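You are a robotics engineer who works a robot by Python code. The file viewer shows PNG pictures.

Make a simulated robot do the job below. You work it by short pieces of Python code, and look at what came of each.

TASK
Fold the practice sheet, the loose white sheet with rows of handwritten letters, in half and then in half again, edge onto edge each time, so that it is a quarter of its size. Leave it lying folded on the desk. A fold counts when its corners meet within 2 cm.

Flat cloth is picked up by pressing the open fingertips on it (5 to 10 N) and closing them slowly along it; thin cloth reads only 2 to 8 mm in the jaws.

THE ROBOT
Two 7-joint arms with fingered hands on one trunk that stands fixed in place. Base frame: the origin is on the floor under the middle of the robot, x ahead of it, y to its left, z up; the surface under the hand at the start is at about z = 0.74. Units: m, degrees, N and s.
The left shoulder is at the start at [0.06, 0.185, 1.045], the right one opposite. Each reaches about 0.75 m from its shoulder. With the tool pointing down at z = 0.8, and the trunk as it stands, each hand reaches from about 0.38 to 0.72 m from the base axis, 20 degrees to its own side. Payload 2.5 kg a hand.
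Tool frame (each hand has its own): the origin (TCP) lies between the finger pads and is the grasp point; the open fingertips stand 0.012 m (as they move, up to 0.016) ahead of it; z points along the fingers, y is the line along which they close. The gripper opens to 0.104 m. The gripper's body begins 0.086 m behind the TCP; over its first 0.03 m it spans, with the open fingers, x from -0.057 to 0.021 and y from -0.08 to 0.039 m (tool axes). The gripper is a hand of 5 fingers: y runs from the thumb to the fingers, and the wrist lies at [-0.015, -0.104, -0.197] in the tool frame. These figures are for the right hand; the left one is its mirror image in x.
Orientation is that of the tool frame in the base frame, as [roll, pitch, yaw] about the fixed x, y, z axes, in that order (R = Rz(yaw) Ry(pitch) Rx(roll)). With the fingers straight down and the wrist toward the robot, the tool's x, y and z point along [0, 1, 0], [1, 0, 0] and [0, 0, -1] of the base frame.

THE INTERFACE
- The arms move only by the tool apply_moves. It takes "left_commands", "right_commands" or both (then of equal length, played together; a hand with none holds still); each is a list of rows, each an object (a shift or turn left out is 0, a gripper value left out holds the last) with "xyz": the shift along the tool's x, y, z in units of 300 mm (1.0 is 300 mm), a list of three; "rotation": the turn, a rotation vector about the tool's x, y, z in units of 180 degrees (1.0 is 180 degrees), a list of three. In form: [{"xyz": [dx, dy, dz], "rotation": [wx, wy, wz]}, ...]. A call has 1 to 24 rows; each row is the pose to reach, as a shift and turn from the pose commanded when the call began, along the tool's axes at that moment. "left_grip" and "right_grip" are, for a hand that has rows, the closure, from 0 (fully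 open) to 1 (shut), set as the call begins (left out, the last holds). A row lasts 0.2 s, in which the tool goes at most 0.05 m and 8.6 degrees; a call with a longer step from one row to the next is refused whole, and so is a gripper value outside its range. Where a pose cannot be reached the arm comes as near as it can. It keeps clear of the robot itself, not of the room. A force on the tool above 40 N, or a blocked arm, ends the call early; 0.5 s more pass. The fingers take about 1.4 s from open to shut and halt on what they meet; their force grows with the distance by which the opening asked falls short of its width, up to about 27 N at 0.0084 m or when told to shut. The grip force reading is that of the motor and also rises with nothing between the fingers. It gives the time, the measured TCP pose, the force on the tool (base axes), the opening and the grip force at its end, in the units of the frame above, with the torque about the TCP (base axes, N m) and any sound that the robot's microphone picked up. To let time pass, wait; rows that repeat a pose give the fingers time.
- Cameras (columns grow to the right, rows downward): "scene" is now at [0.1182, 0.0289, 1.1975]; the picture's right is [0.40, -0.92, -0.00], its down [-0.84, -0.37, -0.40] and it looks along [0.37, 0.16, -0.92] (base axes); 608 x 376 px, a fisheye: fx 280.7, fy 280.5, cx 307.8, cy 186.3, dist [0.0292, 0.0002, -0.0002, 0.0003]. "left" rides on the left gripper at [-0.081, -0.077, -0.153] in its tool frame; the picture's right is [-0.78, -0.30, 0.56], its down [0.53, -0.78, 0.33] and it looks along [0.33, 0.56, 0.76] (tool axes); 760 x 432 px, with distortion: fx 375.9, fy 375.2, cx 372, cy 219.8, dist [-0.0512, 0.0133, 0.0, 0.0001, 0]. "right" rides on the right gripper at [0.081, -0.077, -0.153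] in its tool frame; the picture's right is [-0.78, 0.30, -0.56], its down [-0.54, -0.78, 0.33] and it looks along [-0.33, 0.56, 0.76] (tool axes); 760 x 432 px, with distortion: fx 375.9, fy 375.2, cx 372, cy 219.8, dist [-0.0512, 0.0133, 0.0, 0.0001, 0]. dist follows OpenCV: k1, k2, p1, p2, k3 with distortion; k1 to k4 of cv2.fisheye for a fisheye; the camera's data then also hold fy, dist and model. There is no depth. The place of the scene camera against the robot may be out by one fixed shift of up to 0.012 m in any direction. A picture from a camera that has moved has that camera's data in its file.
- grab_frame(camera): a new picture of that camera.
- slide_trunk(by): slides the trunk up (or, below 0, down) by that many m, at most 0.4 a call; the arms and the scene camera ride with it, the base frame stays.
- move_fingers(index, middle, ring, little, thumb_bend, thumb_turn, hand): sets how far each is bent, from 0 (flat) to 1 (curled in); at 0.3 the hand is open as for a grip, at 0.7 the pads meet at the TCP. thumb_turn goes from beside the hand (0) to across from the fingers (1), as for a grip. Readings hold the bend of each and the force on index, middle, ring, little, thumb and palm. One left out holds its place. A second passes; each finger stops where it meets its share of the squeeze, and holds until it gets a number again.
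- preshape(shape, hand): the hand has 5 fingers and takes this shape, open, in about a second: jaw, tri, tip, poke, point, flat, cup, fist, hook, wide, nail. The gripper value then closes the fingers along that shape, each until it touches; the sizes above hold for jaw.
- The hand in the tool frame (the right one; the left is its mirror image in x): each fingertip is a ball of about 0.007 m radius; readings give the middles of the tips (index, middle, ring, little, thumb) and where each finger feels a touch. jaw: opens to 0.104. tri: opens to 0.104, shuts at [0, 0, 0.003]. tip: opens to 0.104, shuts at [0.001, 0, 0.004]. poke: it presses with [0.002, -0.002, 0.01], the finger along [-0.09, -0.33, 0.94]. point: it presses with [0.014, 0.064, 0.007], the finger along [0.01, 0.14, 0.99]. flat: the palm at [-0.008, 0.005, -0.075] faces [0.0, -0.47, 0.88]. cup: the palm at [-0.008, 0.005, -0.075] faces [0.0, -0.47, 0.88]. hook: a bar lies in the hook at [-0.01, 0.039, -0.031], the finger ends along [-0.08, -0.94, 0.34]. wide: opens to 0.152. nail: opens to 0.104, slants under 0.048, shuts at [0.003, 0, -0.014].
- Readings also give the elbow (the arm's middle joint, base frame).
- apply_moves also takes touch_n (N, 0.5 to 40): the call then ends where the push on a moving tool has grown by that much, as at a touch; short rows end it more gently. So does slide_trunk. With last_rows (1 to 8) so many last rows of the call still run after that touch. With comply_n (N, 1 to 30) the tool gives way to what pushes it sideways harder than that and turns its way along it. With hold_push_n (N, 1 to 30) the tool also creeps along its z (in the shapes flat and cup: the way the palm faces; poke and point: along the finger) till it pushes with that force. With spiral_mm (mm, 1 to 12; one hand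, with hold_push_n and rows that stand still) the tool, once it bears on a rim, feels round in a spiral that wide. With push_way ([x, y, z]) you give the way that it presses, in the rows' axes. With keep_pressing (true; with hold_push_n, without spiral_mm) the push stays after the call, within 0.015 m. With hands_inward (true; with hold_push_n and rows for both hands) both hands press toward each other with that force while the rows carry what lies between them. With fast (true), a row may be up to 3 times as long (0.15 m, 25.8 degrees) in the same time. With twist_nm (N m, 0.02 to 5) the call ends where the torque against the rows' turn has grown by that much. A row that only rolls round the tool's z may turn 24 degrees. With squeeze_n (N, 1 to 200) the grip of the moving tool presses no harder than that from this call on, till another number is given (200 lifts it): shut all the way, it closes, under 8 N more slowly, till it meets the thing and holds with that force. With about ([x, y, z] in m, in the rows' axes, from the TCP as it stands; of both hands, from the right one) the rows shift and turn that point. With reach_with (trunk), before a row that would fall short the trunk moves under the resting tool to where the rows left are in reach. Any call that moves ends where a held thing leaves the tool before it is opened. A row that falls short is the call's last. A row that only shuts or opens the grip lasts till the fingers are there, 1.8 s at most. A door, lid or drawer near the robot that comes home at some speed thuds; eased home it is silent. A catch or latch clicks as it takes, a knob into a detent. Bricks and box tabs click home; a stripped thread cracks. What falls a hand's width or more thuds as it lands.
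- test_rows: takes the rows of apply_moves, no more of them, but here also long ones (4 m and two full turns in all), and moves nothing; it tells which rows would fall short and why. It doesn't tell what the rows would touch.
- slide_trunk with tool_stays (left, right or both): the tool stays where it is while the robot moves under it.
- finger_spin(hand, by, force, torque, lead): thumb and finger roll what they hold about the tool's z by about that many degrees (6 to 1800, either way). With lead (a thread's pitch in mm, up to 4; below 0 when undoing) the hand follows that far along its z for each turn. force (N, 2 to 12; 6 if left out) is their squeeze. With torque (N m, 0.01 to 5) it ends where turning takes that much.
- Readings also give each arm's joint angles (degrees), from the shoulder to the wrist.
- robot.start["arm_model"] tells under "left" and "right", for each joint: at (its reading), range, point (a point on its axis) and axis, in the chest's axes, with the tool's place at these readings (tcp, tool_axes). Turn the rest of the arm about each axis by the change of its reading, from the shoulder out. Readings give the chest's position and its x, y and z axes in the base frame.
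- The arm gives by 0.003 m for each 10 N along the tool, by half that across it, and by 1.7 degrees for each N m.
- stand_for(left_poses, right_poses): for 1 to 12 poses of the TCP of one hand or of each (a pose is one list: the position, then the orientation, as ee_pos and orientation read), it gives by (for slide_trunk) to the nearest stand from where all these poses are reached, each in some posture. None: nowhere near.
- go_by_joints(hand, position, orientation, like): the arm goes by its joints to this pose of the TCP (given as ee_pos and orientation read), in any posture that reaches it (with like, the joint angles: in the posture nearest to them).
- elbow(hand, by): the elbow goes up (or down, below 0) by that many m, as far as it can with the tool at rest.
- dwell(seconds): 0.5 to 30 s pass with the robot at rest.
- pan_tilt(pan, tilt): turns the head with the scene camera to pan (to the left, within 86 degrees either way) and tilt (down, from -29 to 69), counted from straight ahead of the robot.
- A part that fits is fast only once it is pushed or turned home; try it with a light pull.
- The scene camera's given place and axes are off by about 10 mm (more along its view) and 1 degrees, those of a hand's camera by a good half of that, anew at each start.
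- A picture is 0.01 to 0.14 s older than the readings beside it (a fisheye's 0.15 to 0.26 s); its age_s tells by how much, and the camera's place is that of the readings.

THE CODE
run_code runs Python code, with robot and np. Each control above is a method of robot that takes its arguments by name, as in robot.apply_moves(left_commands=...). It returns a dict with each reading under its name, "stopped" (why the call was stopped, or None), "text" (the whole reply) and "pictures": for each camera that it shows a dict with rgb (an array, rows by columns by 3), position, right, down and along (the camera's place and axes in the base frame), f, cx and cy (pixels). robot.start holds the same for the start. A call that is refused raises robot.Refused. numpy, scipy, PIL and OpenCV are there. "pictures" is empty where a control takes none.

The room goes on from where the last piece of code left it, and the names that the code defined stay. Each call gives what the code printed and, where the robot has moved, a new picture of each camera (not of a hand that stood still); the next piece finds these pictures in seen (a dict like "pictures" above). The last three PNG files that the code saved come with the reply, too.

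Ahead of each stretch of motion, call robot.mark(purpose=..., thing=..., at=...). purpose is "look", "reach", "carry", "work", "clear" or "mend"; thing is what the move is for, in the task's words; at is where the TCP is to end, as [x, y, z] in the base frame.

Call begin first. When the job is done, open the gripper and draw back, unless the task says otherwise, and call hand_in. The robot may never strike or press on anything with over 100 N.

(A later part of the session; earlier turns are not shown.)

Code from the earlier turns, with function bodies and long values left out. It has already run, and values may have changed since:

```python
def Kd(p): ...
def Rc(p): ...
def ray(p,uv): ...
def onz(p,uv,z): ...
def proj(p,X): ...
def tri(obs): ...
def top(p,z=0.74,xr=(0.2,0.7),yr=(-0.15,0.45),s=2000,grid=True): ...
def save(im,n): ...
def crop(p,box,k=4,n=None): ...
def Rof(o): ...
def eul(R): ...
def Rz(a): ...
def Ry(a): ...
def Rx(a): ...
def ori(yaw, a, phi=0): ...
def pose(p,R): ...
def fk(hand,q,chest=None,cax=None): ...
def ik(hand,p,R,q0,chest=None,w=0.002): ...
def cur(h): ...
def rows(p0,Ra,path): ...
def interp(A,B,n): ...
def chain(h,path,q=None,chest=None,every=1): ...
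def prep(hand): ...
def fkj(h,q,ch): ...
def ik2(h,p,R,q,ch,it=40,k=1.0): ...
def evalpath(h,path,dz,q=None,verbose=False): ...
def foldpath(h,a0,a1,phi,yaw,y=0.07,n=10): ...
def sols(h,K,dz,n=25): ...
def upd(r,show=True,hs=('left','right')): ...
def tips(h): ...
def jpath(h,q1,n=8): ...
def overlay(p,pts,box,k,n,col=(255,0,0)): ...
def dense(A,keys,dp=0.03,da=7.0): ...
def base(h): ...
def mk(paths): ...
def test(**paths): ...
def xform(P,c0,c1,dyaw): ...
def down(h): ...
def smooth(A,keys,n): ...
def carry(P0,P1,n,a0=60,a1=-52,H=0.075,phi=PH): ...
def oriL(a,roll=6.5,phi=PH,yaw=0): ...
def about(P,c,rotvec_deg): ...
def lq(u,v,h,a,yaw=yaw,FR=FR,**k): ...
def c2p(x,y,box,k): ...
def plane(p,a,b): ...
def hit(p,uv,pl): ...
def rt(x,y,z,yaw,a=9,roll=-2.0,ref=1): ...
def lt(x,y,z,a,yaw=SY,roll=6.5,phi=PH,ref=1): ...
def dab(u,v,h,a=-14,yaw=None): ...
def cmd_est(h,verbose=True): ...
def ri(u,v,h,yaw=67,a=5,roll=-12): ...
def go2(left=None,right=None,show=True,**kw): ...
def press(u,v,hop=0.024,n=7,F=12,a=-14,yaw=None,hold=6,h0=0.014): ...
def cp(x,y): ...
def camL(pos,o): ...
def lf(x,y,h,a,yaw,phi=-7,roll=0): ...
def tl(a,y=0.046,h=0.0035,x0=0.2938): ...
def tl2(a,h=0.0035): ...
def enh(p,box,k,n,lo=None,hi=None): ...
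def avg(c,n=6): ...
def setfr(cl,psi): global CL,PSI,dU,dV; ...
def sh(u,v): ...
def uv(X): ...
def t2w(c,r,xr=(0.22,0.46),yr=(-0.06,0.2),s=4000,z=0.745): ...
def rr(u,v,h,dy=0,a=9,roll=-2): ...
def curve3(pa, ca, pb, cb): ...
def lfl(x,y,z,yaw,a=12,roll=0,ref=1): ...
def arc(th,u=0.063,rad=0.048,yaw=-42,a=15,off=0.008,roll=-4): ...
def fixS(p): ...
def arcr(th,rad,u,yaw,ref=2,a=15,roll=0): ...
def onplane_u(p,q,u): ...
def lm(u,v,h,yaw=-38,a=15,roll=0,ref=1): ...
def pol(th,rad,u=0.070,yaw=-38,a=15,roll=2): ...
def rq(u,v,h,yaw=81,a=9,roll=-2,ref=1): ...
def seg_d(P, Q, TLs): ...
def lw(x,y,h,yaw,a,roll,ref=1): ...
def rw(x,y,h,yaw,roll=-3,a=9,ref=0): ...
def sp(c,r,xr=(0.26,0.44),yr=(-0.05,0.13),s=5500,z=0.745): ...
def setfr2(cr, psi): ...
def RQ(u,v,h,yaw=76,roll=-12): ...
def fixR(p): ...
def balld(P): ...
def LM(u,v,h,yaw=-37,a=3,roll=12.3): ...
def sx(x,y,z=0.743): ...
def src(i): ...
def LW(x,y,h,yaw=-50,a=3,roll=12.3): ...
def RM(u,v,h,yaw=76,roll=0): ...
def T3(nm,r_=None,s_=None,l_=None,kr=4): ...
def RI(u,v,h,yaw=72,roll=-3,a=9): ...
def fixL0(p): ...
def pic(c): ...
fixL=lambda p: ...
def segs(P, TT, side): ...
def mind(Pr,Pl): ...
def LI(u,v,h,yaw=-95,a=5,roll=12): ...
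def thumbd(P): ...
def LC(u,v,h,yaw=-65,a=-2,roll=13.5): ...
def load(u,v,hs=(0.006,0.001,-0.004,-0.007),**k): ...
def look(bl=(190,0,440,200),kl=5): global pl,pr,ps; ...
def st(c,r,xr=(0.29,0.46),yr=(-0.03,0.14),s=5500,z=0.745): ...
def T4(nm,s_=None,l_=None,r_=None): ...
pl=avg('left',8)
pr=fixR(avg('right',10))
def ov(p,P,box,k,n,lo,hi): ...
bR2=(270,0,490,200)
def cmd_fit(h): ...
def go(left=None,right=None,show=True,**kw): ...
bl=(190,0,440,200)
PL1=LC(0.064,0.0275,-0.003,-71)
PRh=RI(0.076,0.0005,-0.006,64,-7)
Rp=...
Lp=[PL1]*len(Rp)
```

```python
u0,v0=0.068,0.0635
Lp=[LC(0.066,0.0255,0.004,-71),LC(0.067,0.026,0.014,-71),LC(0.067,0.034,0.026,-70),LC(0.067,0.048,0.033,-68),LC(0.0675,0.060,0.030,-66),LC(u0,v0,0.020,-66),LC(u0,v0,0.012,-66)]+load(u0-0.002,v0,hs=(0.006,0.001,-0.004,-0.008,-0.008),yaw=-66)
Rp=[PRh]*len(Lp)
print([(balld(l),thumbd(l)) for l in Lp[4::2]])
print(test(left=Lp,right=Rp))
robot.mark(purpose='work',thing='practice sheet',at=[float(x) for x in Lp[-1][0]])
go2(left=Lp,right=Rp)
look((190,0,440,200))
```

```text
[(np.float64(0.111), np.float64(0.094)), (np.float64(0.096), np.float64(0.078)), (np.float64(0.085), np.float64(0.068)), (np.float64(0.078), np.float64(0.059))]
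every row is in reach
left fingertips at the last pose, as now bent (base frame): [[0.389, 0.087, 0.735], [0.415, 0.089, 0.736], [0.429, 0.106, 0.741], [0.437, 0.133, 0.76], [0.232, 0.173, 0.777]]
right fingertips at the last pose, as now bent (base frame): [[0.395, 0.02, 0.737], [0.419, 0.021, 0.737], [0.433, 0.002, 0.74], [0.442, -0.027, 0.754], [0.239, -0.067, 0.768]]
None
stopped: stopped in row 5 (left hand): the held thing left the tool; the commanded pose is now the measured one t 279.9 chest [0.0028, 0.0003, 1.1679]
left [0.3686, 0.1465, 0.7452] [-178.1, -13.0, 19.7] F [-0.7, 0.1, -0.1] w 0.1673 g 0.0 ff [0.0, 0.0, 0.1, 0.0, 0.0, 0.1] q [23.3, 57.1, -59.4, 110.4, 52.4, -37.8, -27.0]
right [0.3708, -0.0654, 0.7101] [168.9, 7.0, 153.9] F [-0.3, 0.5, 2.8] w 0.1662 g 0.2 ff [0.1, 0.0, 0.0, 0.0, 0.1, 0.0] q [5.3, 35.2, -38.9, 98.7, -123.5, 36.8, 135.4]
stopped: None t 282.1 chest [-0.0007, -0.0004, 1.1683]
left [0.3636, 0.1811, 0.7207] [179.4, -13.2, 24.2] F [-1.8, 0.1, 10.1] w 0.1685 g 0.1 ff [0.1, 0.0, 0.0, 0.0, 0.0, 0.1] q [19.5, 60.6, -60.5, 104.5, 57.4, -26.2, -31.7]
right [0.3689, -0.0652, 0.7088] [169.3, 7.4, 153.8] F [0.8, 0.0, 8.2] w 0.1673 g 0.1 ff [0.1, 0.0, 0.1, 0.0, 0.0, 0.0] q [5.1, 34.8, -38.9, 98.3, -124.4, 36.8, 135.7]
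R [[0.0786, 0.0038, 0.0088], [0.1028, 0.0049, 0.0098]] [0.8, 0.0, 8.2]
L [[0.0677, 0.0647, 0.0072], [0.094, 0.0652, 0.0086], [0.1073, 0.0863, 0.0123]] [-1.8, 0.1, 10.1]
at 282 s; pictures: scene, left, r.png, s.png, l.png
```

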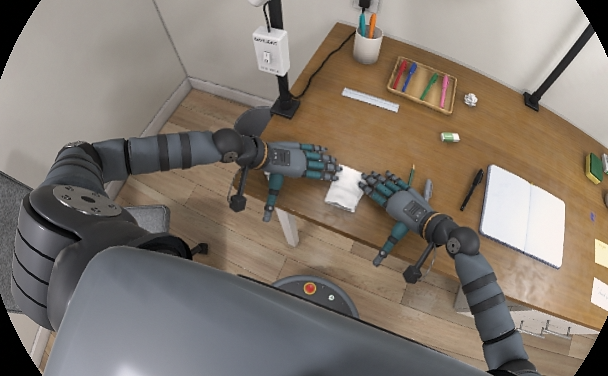

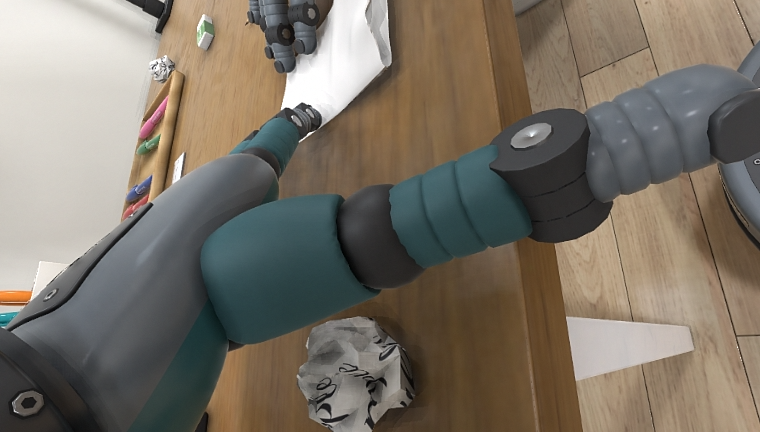

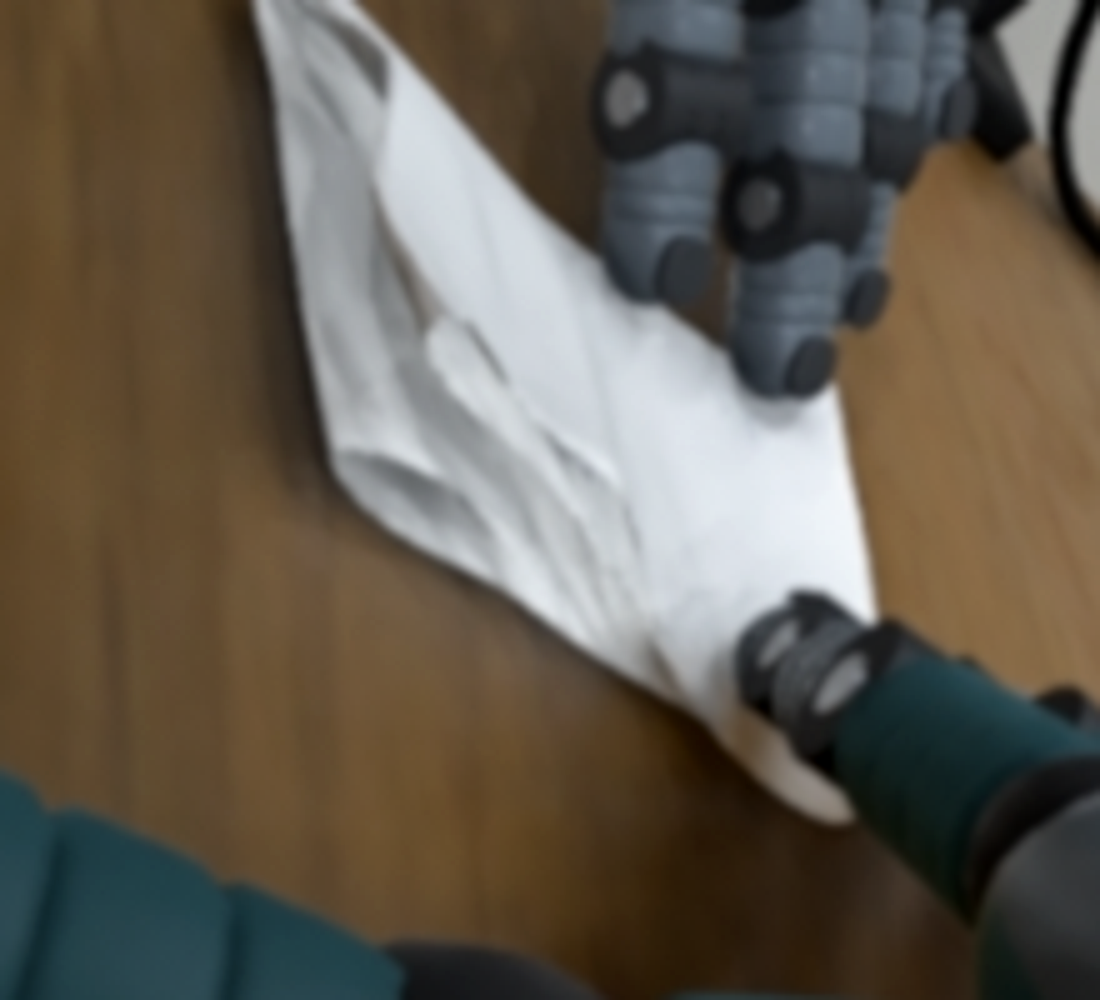

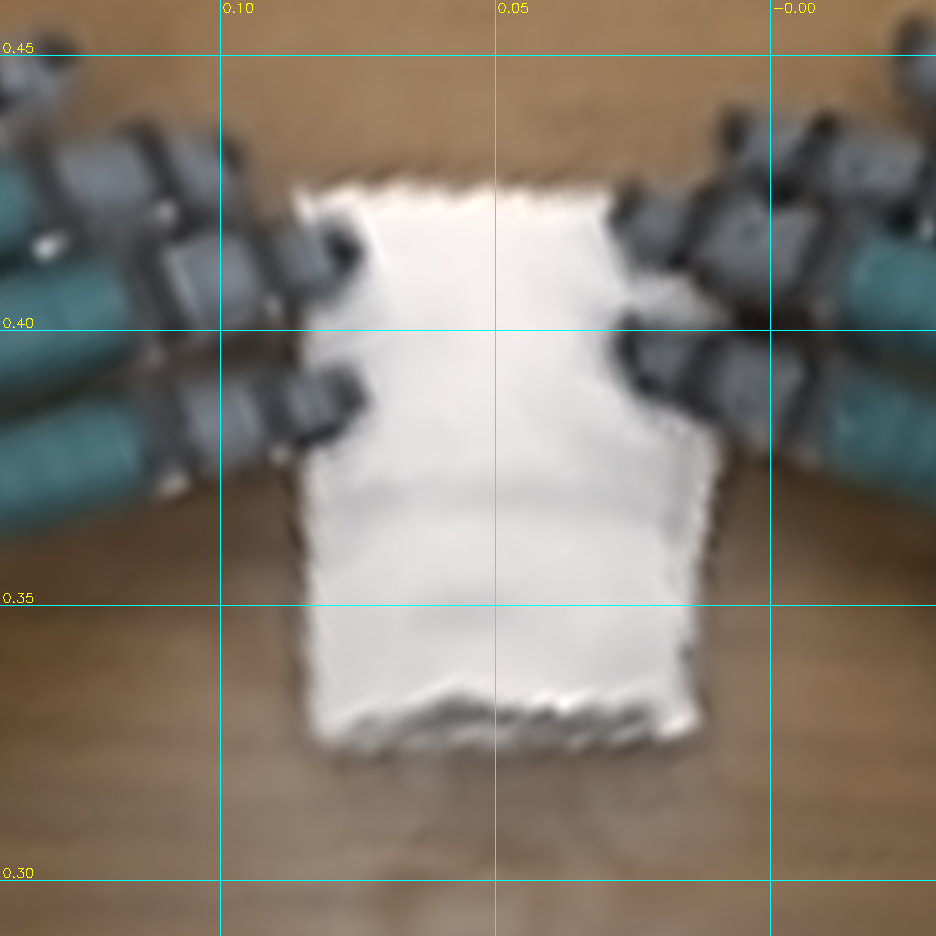

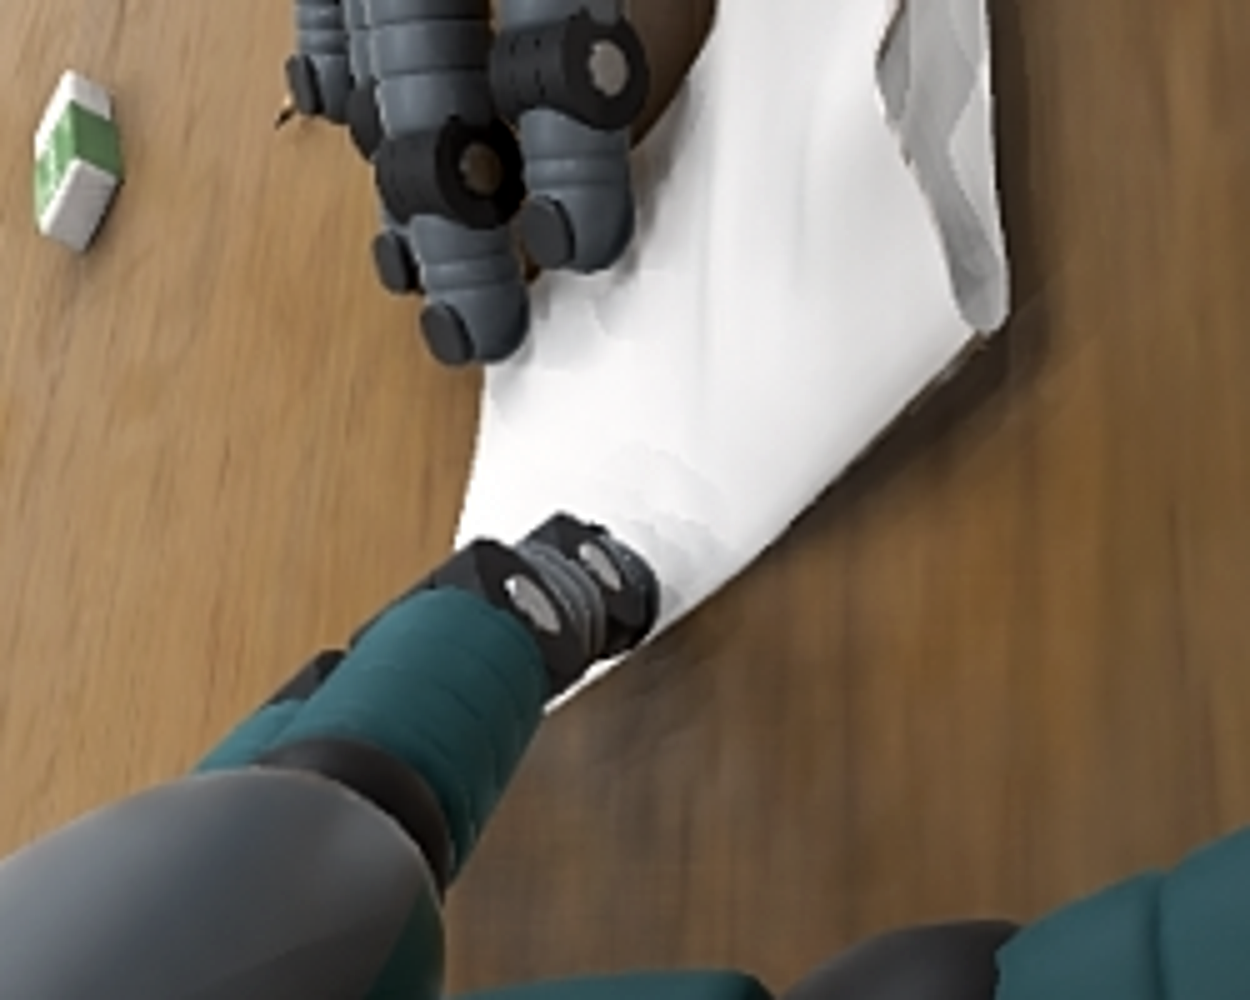

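```python
def unload(u,v,hs=(-0.001,0.007,0.016),**k): return [LC(u+0.15*max(0,0.009-h),v+0.52*max(0,0.009-h),h,**k) for h in hs]
u1,v1=0.0485,0.0610
Lp=unload(0.066,0.0635,yaw=-66)+[LC(0.060,0.063,0.024,-65),LC(0.051,0.062,0.024,-64),LC(u1+0.001,v1+0.001,0.014,-64)]+load(u1,v1,hs=(0.006,0.000,-0.005,-0.009,-0.009),yaw=-64)
Rp=[PRh]*len(Lp)
print([(balld(l),thumbd(l)) for l in Lp[4::2]])
robot.mark(purpose='work',thing='practice sheet',at=[float(x) for x in Lp[-1][0]])
go2(left=Lp,right=Rp)
look((190,0,440,200))
```

```text
[(np.float64(0.097), np.float64(0.098)), (np.float64(0.082), np.float64(0.087)), (np.float64(0.071), np.float64(0.077)), (np.float64(0.068), np.float64(0.073))]
stopped: stopped in row 6 (left hand): the held thing left the tool; the commanded pose is now the measured one t 283.6 chest [0.0028, 0.0003, 1.1683]
left [0.3549, 0.1768, 0.7451] [-178.5, -13.2, 24.9] F [-0.7, 0.7, 0.8] w 0.1669 g 0.1 ff [0.0, 0.0, 0.1, 0.0, 0.0, 0.0] q [17.8, 62.8, -56.8, 113.2, 48.6, -33.4, -20.8]
right [0.3709, -0.0648, 0.7076] [168.5, 7.3, 153.6] F [0.1, -0.7, 3.5] w 0.1665 g 0.1 ff [0.0, 0.0, 0.0, 0.0, 0.0, 0.0] q [4.7, 35.2, -38.7, 98.6, -123.2, 36.0, 134.8]
stopped: None t 285.6 chest [0.0002, 0.0012, 1.1676]
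left [0.3443, 0.1798, 0.7197] [179.6, -13.8, 25.9] F [-4.4, 2.5, 13.0] w 0.1681 g 0.3 ff [0.1, 0.1, 0.1, 0.0, 0.0, 0.0] q [13.9, 62.3, -58.1, 109.4, 45.7, -25.7, -21.1]
right [0.369, -0.0654, 0.7069] [169.3, 7.1, 153.8] F [-0.2, -1.6, 7.9] w 0.167 g 0.1 ff [0.0, 0.0, 0.0, 0.1, 0.0, 0.1] q [5.4, 34.7, -38.8, 97.9, -123.8, 37.0, 135.3]
R [[0.0788, 0.004, 0.0068], [0.1018, 0.0053, 0.0066]] [-0.2, -1.6, 7.9]
L [[0.0528, 0.0632, 0.0056], [0.0778, 0.0656, 0.0066], [0.0901, 0.0862, 0.0112]] [-4.4, 2.5, 13.0]
at 286 s; pictures: scene, left, r.png, s.png, l.png
```

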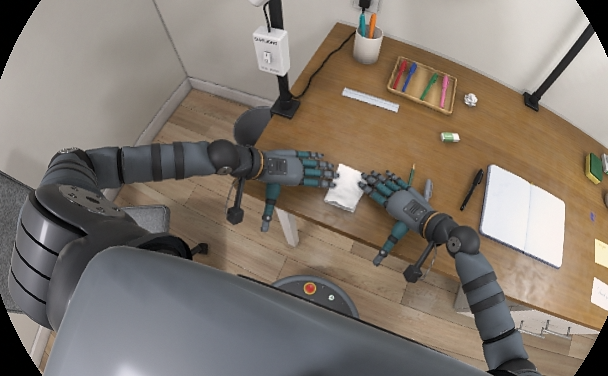

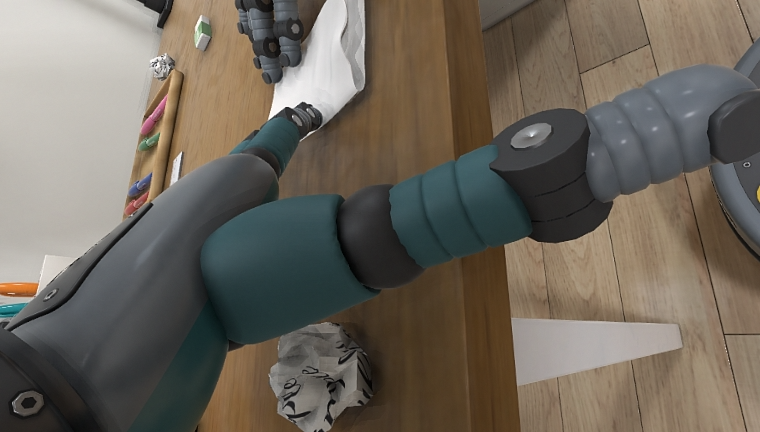

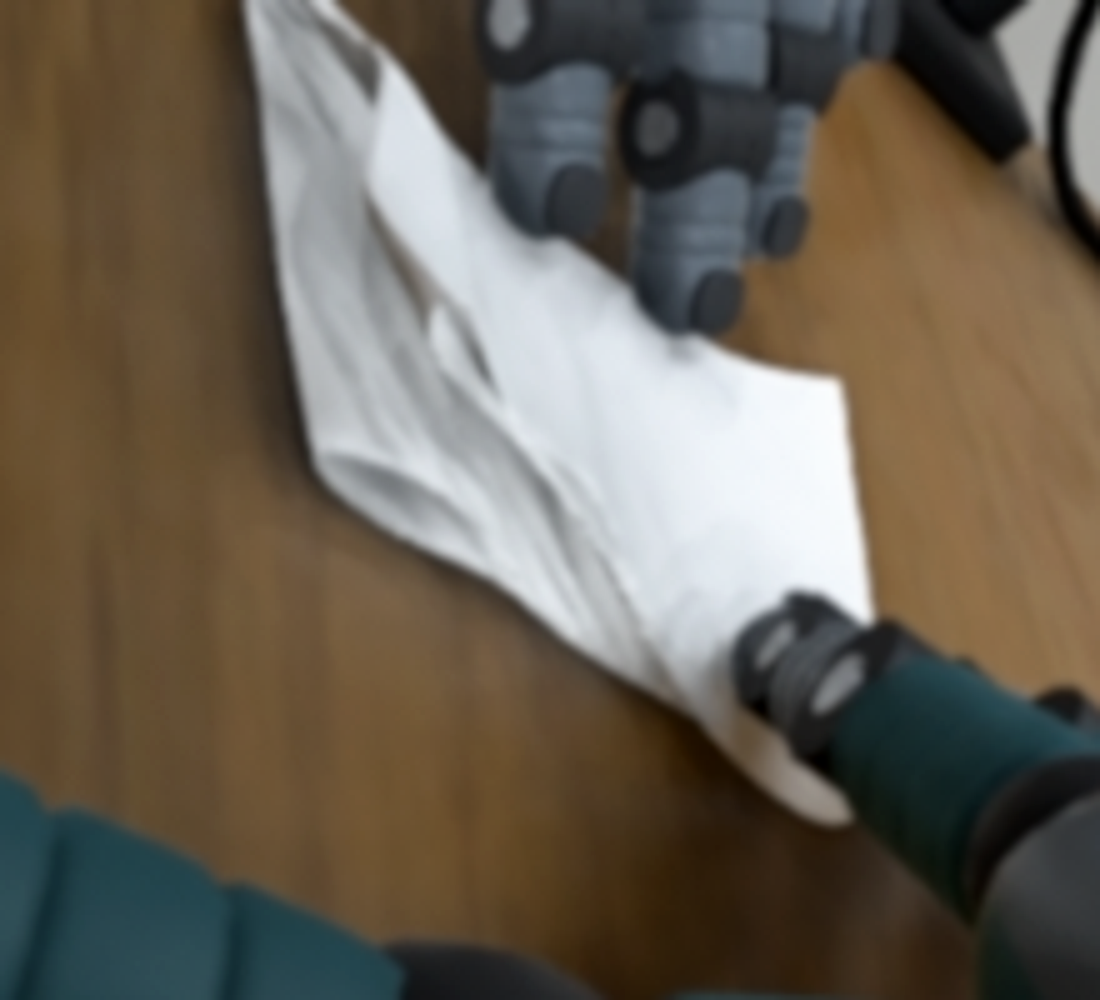

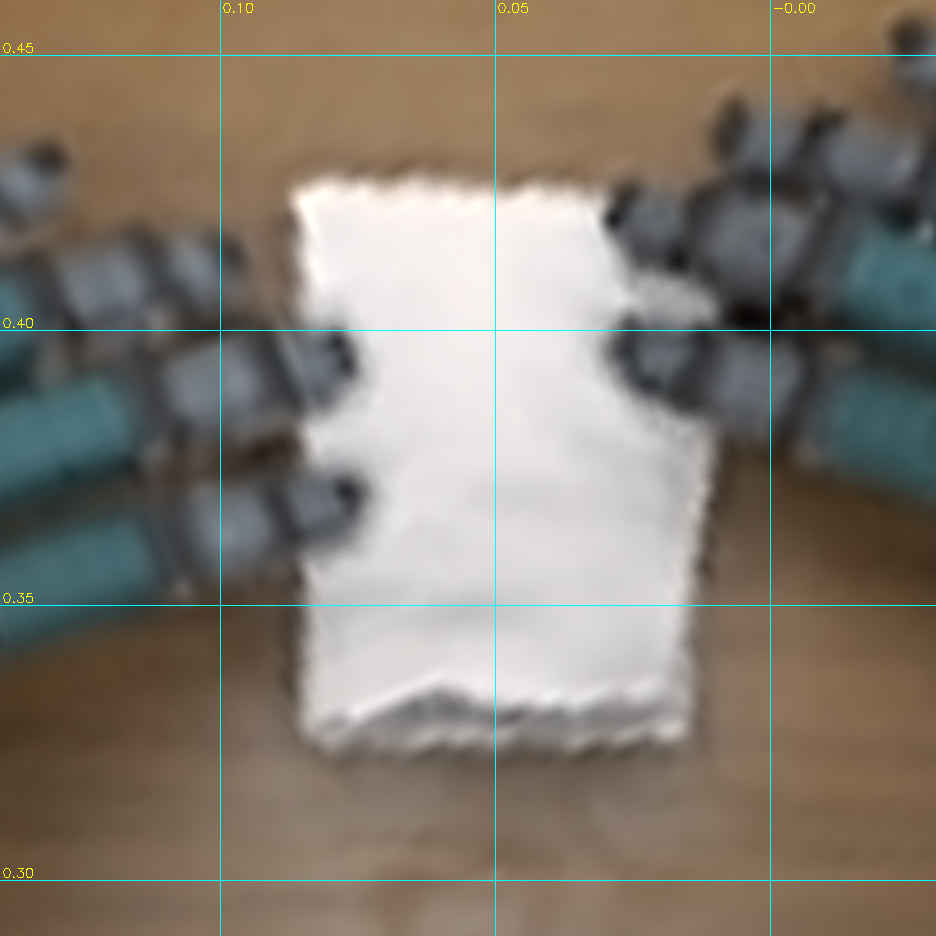

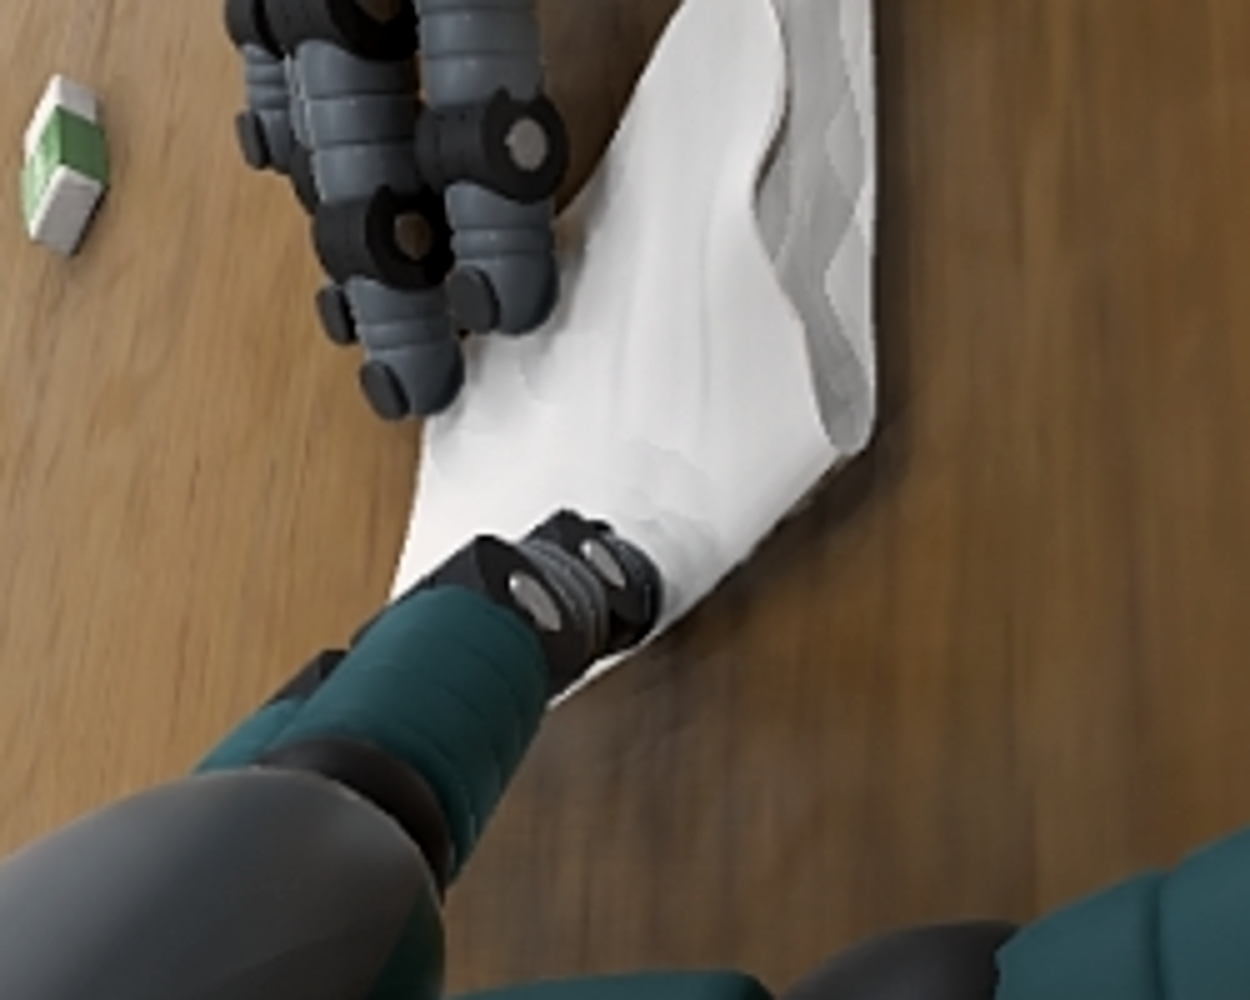

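```python
T4('spine apex',s_=(308,735),l_=(850,455))
T4('hump',s_=(440,682),l_=(755,195),r_=(380,55))
T4('CR',s_=(688,735),r_=(318,465))
T4('CL',s_=(655,685),r_=(437,315))
for c in [(850,455),(750,555),(660,630),(555,705)]:
    print('fold l',c,[np.round(uv(onz(pl,c2p(*c,bl,5),z))[0][:2],4).tolist() for z in (0.742,0.745,0.75,0.755)])
```

```text
spine apex [0.0068 0.064  0.0076] [array([-0. , -0.2]), array([ 0.9, -0.7])]
hump [0.0111 0.0386 0.0193] [array([0.1, 0.5]), array([-1.2,  1.6]), array([ 0.5, -0.3])]
CR [ 0.0104 -0.0053  0.0042] [array([ 0.2, -0.2]), array([-1.4, -0.7])]
CL [0.0127 0.0012 0.0196] [array([-0.,  0.]), array([ 0., -0.])]
fold l (850, 455) [[0.0143, 0.058], [0.0106, 0.0612], [0.0045, 0.0667], [-0.0017, 0.0722]]
fold l (750, 555) [[0.0308, 0.0627], [0.0266, 0.0658], [0.0197, 0.0711], [0.0128, 0.0763]]
fold l (660, 630) [[0.0474, 0.0653], [0.0428, 0.0684], [0.0351, 0.0735], [0.0274, 0.0786]]
fold l (555, 705) [[0.0695, 0.0669], [0.0643, 0.0699], [0.0556, 0.075], [0.0469, 0.08]]
at 286 s; pictures: none, as the robot has not moved
```

```python
def load2(u,v,hs=(0.006,0.000,-0.005,-0.009,-0.009),ku=-0.1,kv=0.58,**k): return [LC(u+ku*max(0,0.009-h),v+kv*max(0,0.009-h),h,**k) for h in hs]
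u2,v2=0.0125,0.0595
Lp=unload(u1,v1+0.001,yaw=-64)+[LC(0.040,0.064,0.027,-64),LC(0.025,0.063,0.030,-64),LC(u2+0.001,v2+0.001,0.024,-64),LC(u2,v2,0.014,-64)]+load2(u2,v2,yaw=-64)
Rp=[PRh]*len(Lp)
print([(balld(l),thumbd(l)) for l in Lp[4::2]])
print(test(left=Lp,right=Rp))
robot.mark(purpose='work',thing='practice sheet',at=[float(x) for x in Lp[-1][0]])
go2(left=Lp,right=Rp)
look((190,0,440,200))
```

```text
[(np.float64(0.092), np.float64(0.117)), (np.float64(0.081), np.float64(0.118)), (np.float64(0.068), np.float64(0.11)), (np.float64(0.058), np.float64(0.105))]
every row is in reach
left fingertips at the last pose, as now bent (base frame): [[0.331, 0.086, 0.734], [0.357, 0.087, 0.735], [0.371, 0.107, 0.74], [0.378, 0.134, 0.759], [0.172, 0.167, 0.776]]
right fingertips at the last pose, as now bent (base frame): [[0.395, 0.021, 0.739], [0.42, 0.021, 0.739], [0.433, 0.002, 0.741], [0.442, -0.026, 0.754], [0.239, -0.067, 0.768]]
None
stopped: stopped in row 6 (left hand): the held thing left the tool; the commanded pose is now the measured one t 287.1 chest [0.0017, 0.0006, 1.1688]
left [0.3336, 0.1773, 0.7475] [-177.4, -13.7, 25.8] F [-0.6, -0.5, -0.1] w 0.167 g 0.0 ff [0.1, 0.0, 0.1, 0.0, 0.1, 0.0] q [12.8, 64.8, -54.8, 118.1, 40.7, -34.4, -13.7]
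right [0.3703, -0.0633, 0.7087] [168.6, 6.9, 153.9] F [0.0, 0.5, 3.3] w 0.1659 g 0.1 ff [0.1, 0.0, 0.0, 0.1, 0.0, 0.1] q [5.0, 35.0, -38.7, 98.3, -122.5, 36.4, 134.2]
stopped: None t 289.3 chest [-0.0007, -0.0008, 1.168]
left [0.304, 0.1781, 0.7179] [179.0, -13.1, 26.3] F [-1.3, -1.3, 10.4] w 0.1688 g 0.1 ff [0.1, 0.1, 0.0, 0.0, 0.0, 0.1] q [5.0, 65.6, -55.7, 115.0, 34.6, -22.9, -11.8]
right [0.3694, -0.0661, 0.7074] [169.2, 7.2, 153.9] F [-1.2, -1.2, 8.6] w 0.1667 g 0.0 ff [0.1, 0.0, 0.1, 0.0, 0.0, 0.1] q [5.3, 34.7, -38.8, 97.9, -123.3, 36.9, 134.6]
R [[0.0789, 0.0034, 0.0075], [0.102, 0.0035, 0.0079]] [-1.2, -1.2, 8.6]
L [[0.0133, 0.0618, 0.0061], [0.0384, 0.0633, 0.0069], [0.0504, 0.084, 0.0101]] [-1.3, -1.3, 10.4]
at 289 s; pictures: scene, left, r.png, s.png, l.png
```

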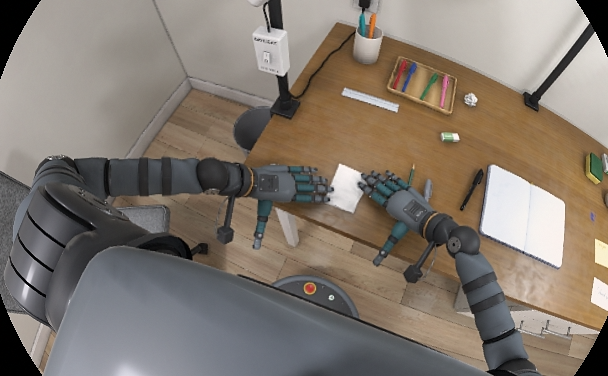

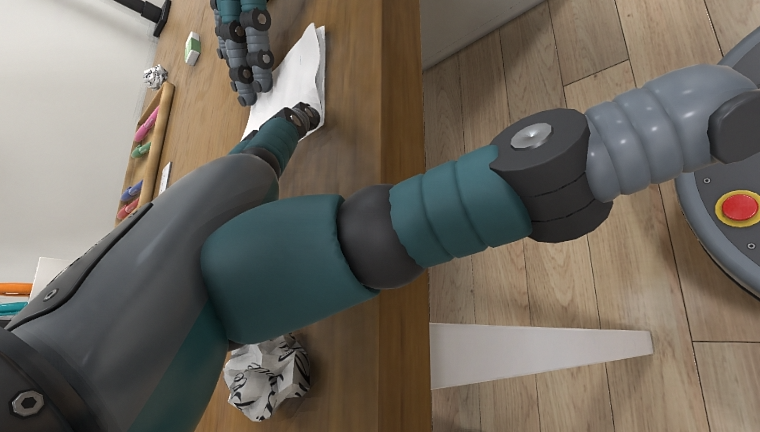

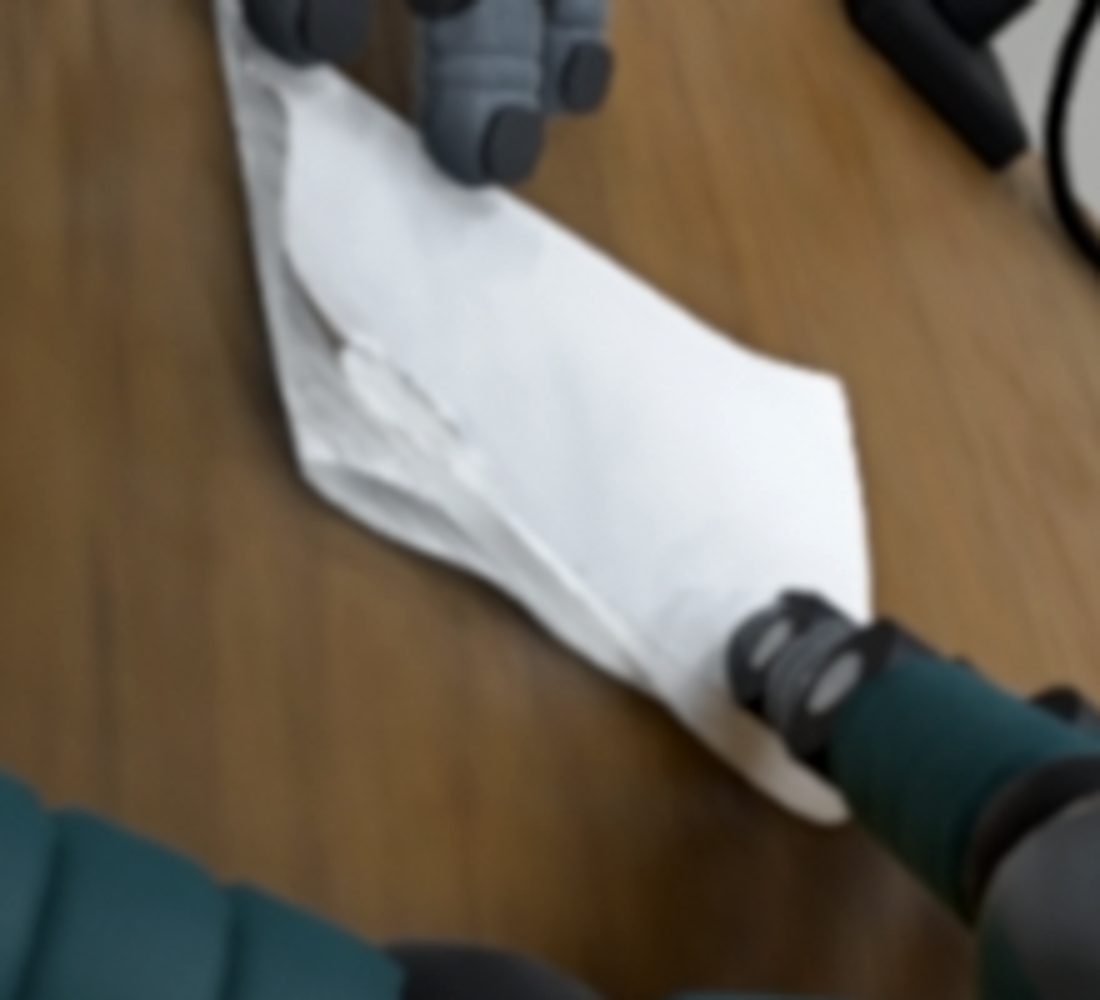

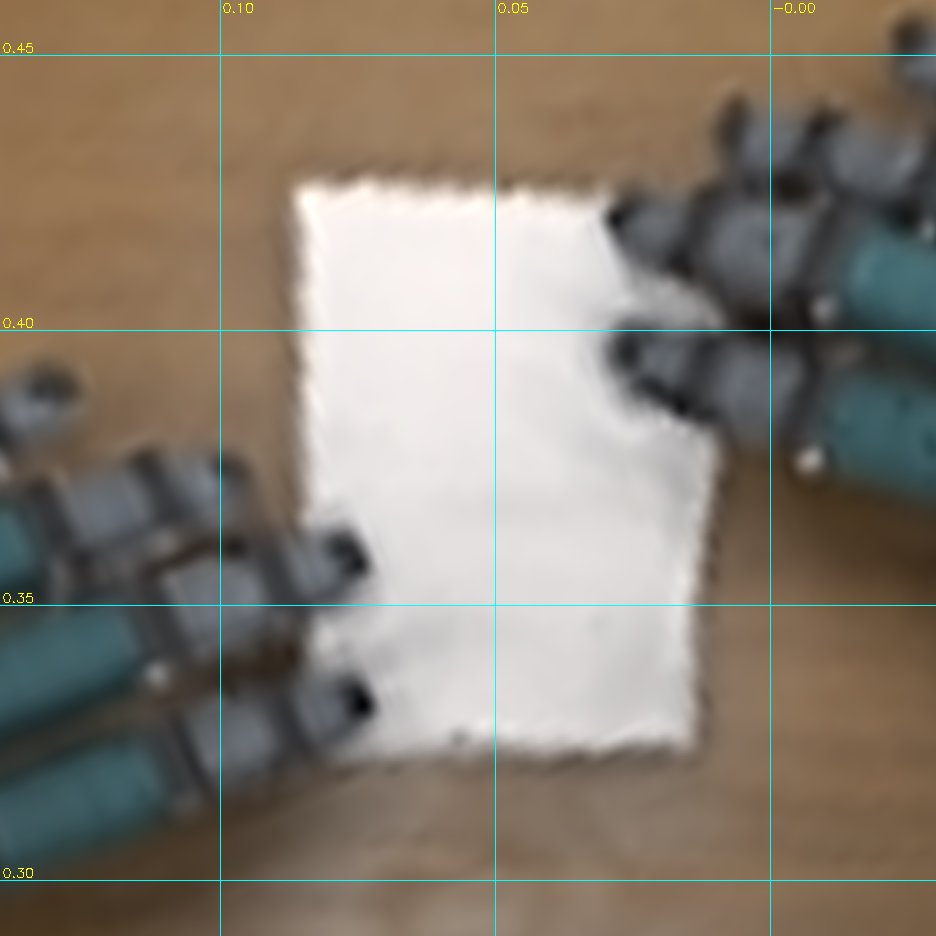

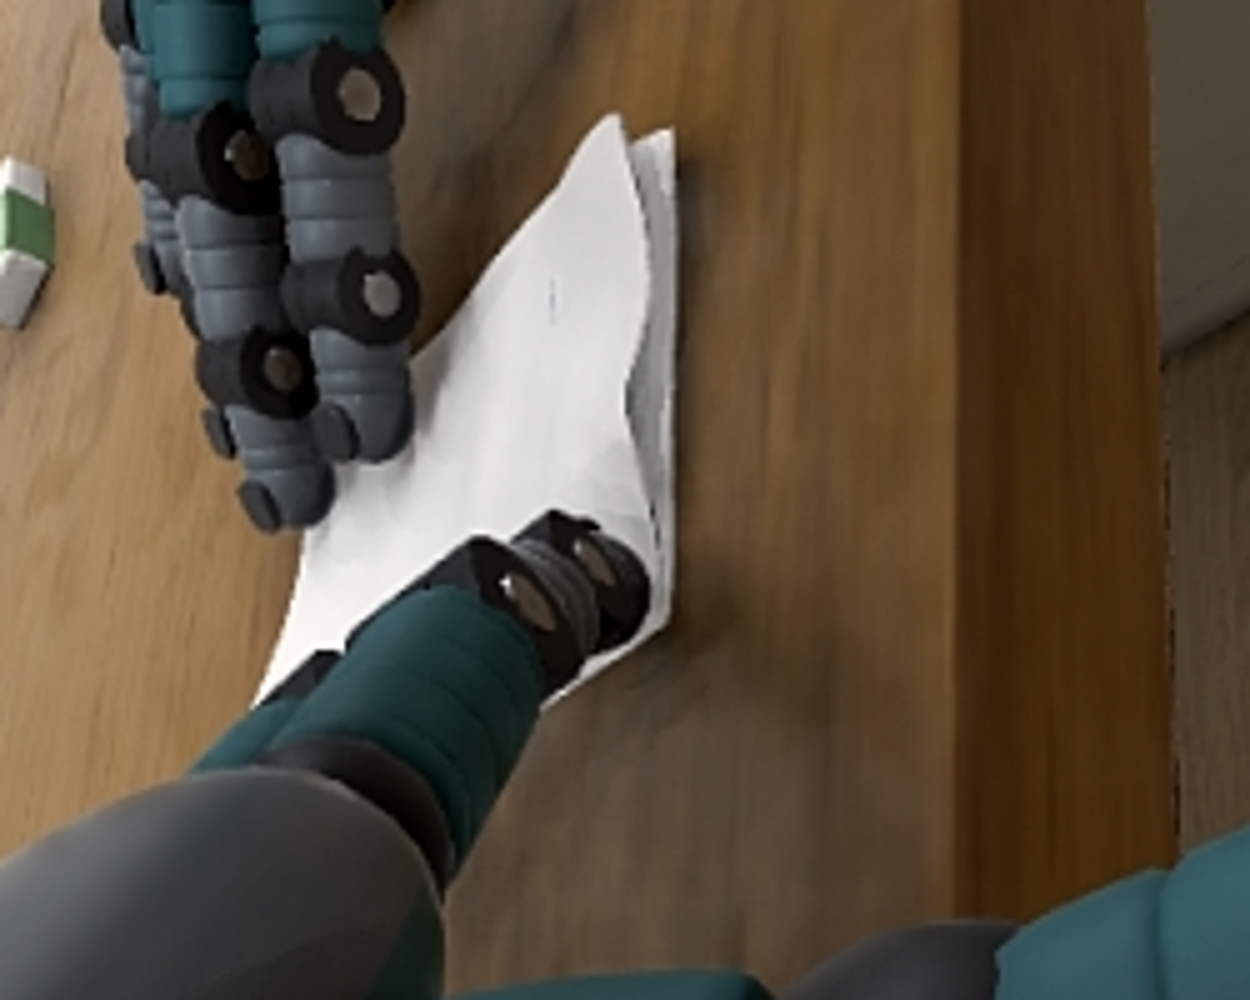

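```python
T4('CL',l_=(615,115),r_=(350,345))
T4('CR',s_=(692,742),l_=(670,130),r_=(305,470))
PLh=Lp[-1]
Rp=[RI(0.077,0.002,0.001,64,-7),RI(0.078,0.003,0.009,64,-7),RI(0.078,0.001,0.019,66,-8),RI(0.077,-0.005,0.032,70,-10),RI(0.075,-0.013,0.044,74,-11),RI(0.074,-0.018,0.05,76,-12)]
Lp=[PLh]*len(Rp)
robot.mark(purpose='clear',thing='practice sheet',at=[float(x) for x in Rp[-1][0]])
go2(left=Lp,right=Rp)
look((190,0,440,200))
```

```text
CL [ 0.0075 -0.0018  0.014 ] [array([2.1, 0.1]), array([ 2.7, -0.8])]
CR [ 0.0093 -0.0067  0.0044] [array([ 0.5, -0.2]), array([2.8, 0.8]), array([ 1.8, -2.8])]
stopped: stopped in row 6 (right hand): the held thing left the tool; the commanded pose is now the measured one t 290.8 chest [0.0016, 0.0016, 1.1684]
left [0.3055, 0.1766, 0.7197] [178.0, -13.0, 26.4] F [-0.4, -0.2, 3.4] w 0.168 g 0.0 ff [0.0, 0.0, 0.0, 0.0, 0.0, 0.0] q [4.7, 66.1, -55.8, 115.1, 34.9, -21.3, -11.9]
right [0.3787, -0.0738, 0.7388] [170.8, 9.9, 159.6] F [-0.1, 0.3, 0.7] w 0.1651 g 0.0 ff [0.0, 0.0, 0.0, 0.0, 0.1, 0.0] q [8.6, 38.1, -38.4, 103.0, -121.3, 43.0, 133.2]
stopped: stopped in row 3 (right hand): the held thing left the tool; the commanded pose is now the measured one t 291.7 chest [0.0016, 0.0016, 1.1684]
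left [0.3046, 0.1777, 0.7211] [178.7, -13.6, 26.4] F [0.3, -0.5, 4.0] w 0.168 g 0.0 ff [0.0, 0.1, 0.1, 0.0, 0.1, 0.0] q [4.0, 66.1, -54.8, 115.8, 33.2, -22.6, -10.9]
right [0.3857, -0.0868, 0.7551] [171.3, 11.4, 165.3] F [0.0, 0.1, 0.3] w 0.1651 g 0.0 ff [0.0, 0.1, 0.0, 0.0, 0.0, 0.0] q [12.4, 41.4, -38.6, 103.2, -113.0, 46.3, 125.5]
stopped: None t 292.6 chest [0.0019, 0.0009, 1.1683]
left [0.3031, 0.1803, 0.7192] [179.5, -13.8, 26.3] F [-2.1, 1.0, 11.1] w 0.1691 g 0.2 ff [0.2, 0.1, 0.0, 0.0, 0.0, 0.0] q [3.7, 65.8, -54.5, 115.8, 32.4, -23.5, -10.5]
right [0.387, -0.0901, 0.7585] [170.6, 11.4, 166.1] F [0.7, -0.2, 0.7] w 0.1651 g 0.1 ff [0.0, 0.1, 0.0, 0.0, 0.0, 0.1] q [13.0, 42.0, -38.3, 102.4, -109.9, 46.5, 122.7]
R [[0.0744, -0.0187, 0.049], [0.0982, -0.0113, 0.0539]] [0.7, -0.2, 0.7]
L [[0.0131, 0.0625, 0.0065], [0.0374, 0.0653, 0.0066], [0.0494, 0.0859, 0.0109]] [-2.1, 1.0, 11.1]
at 293 s; pictures: scene, right, r.png, s.png, l.png
```

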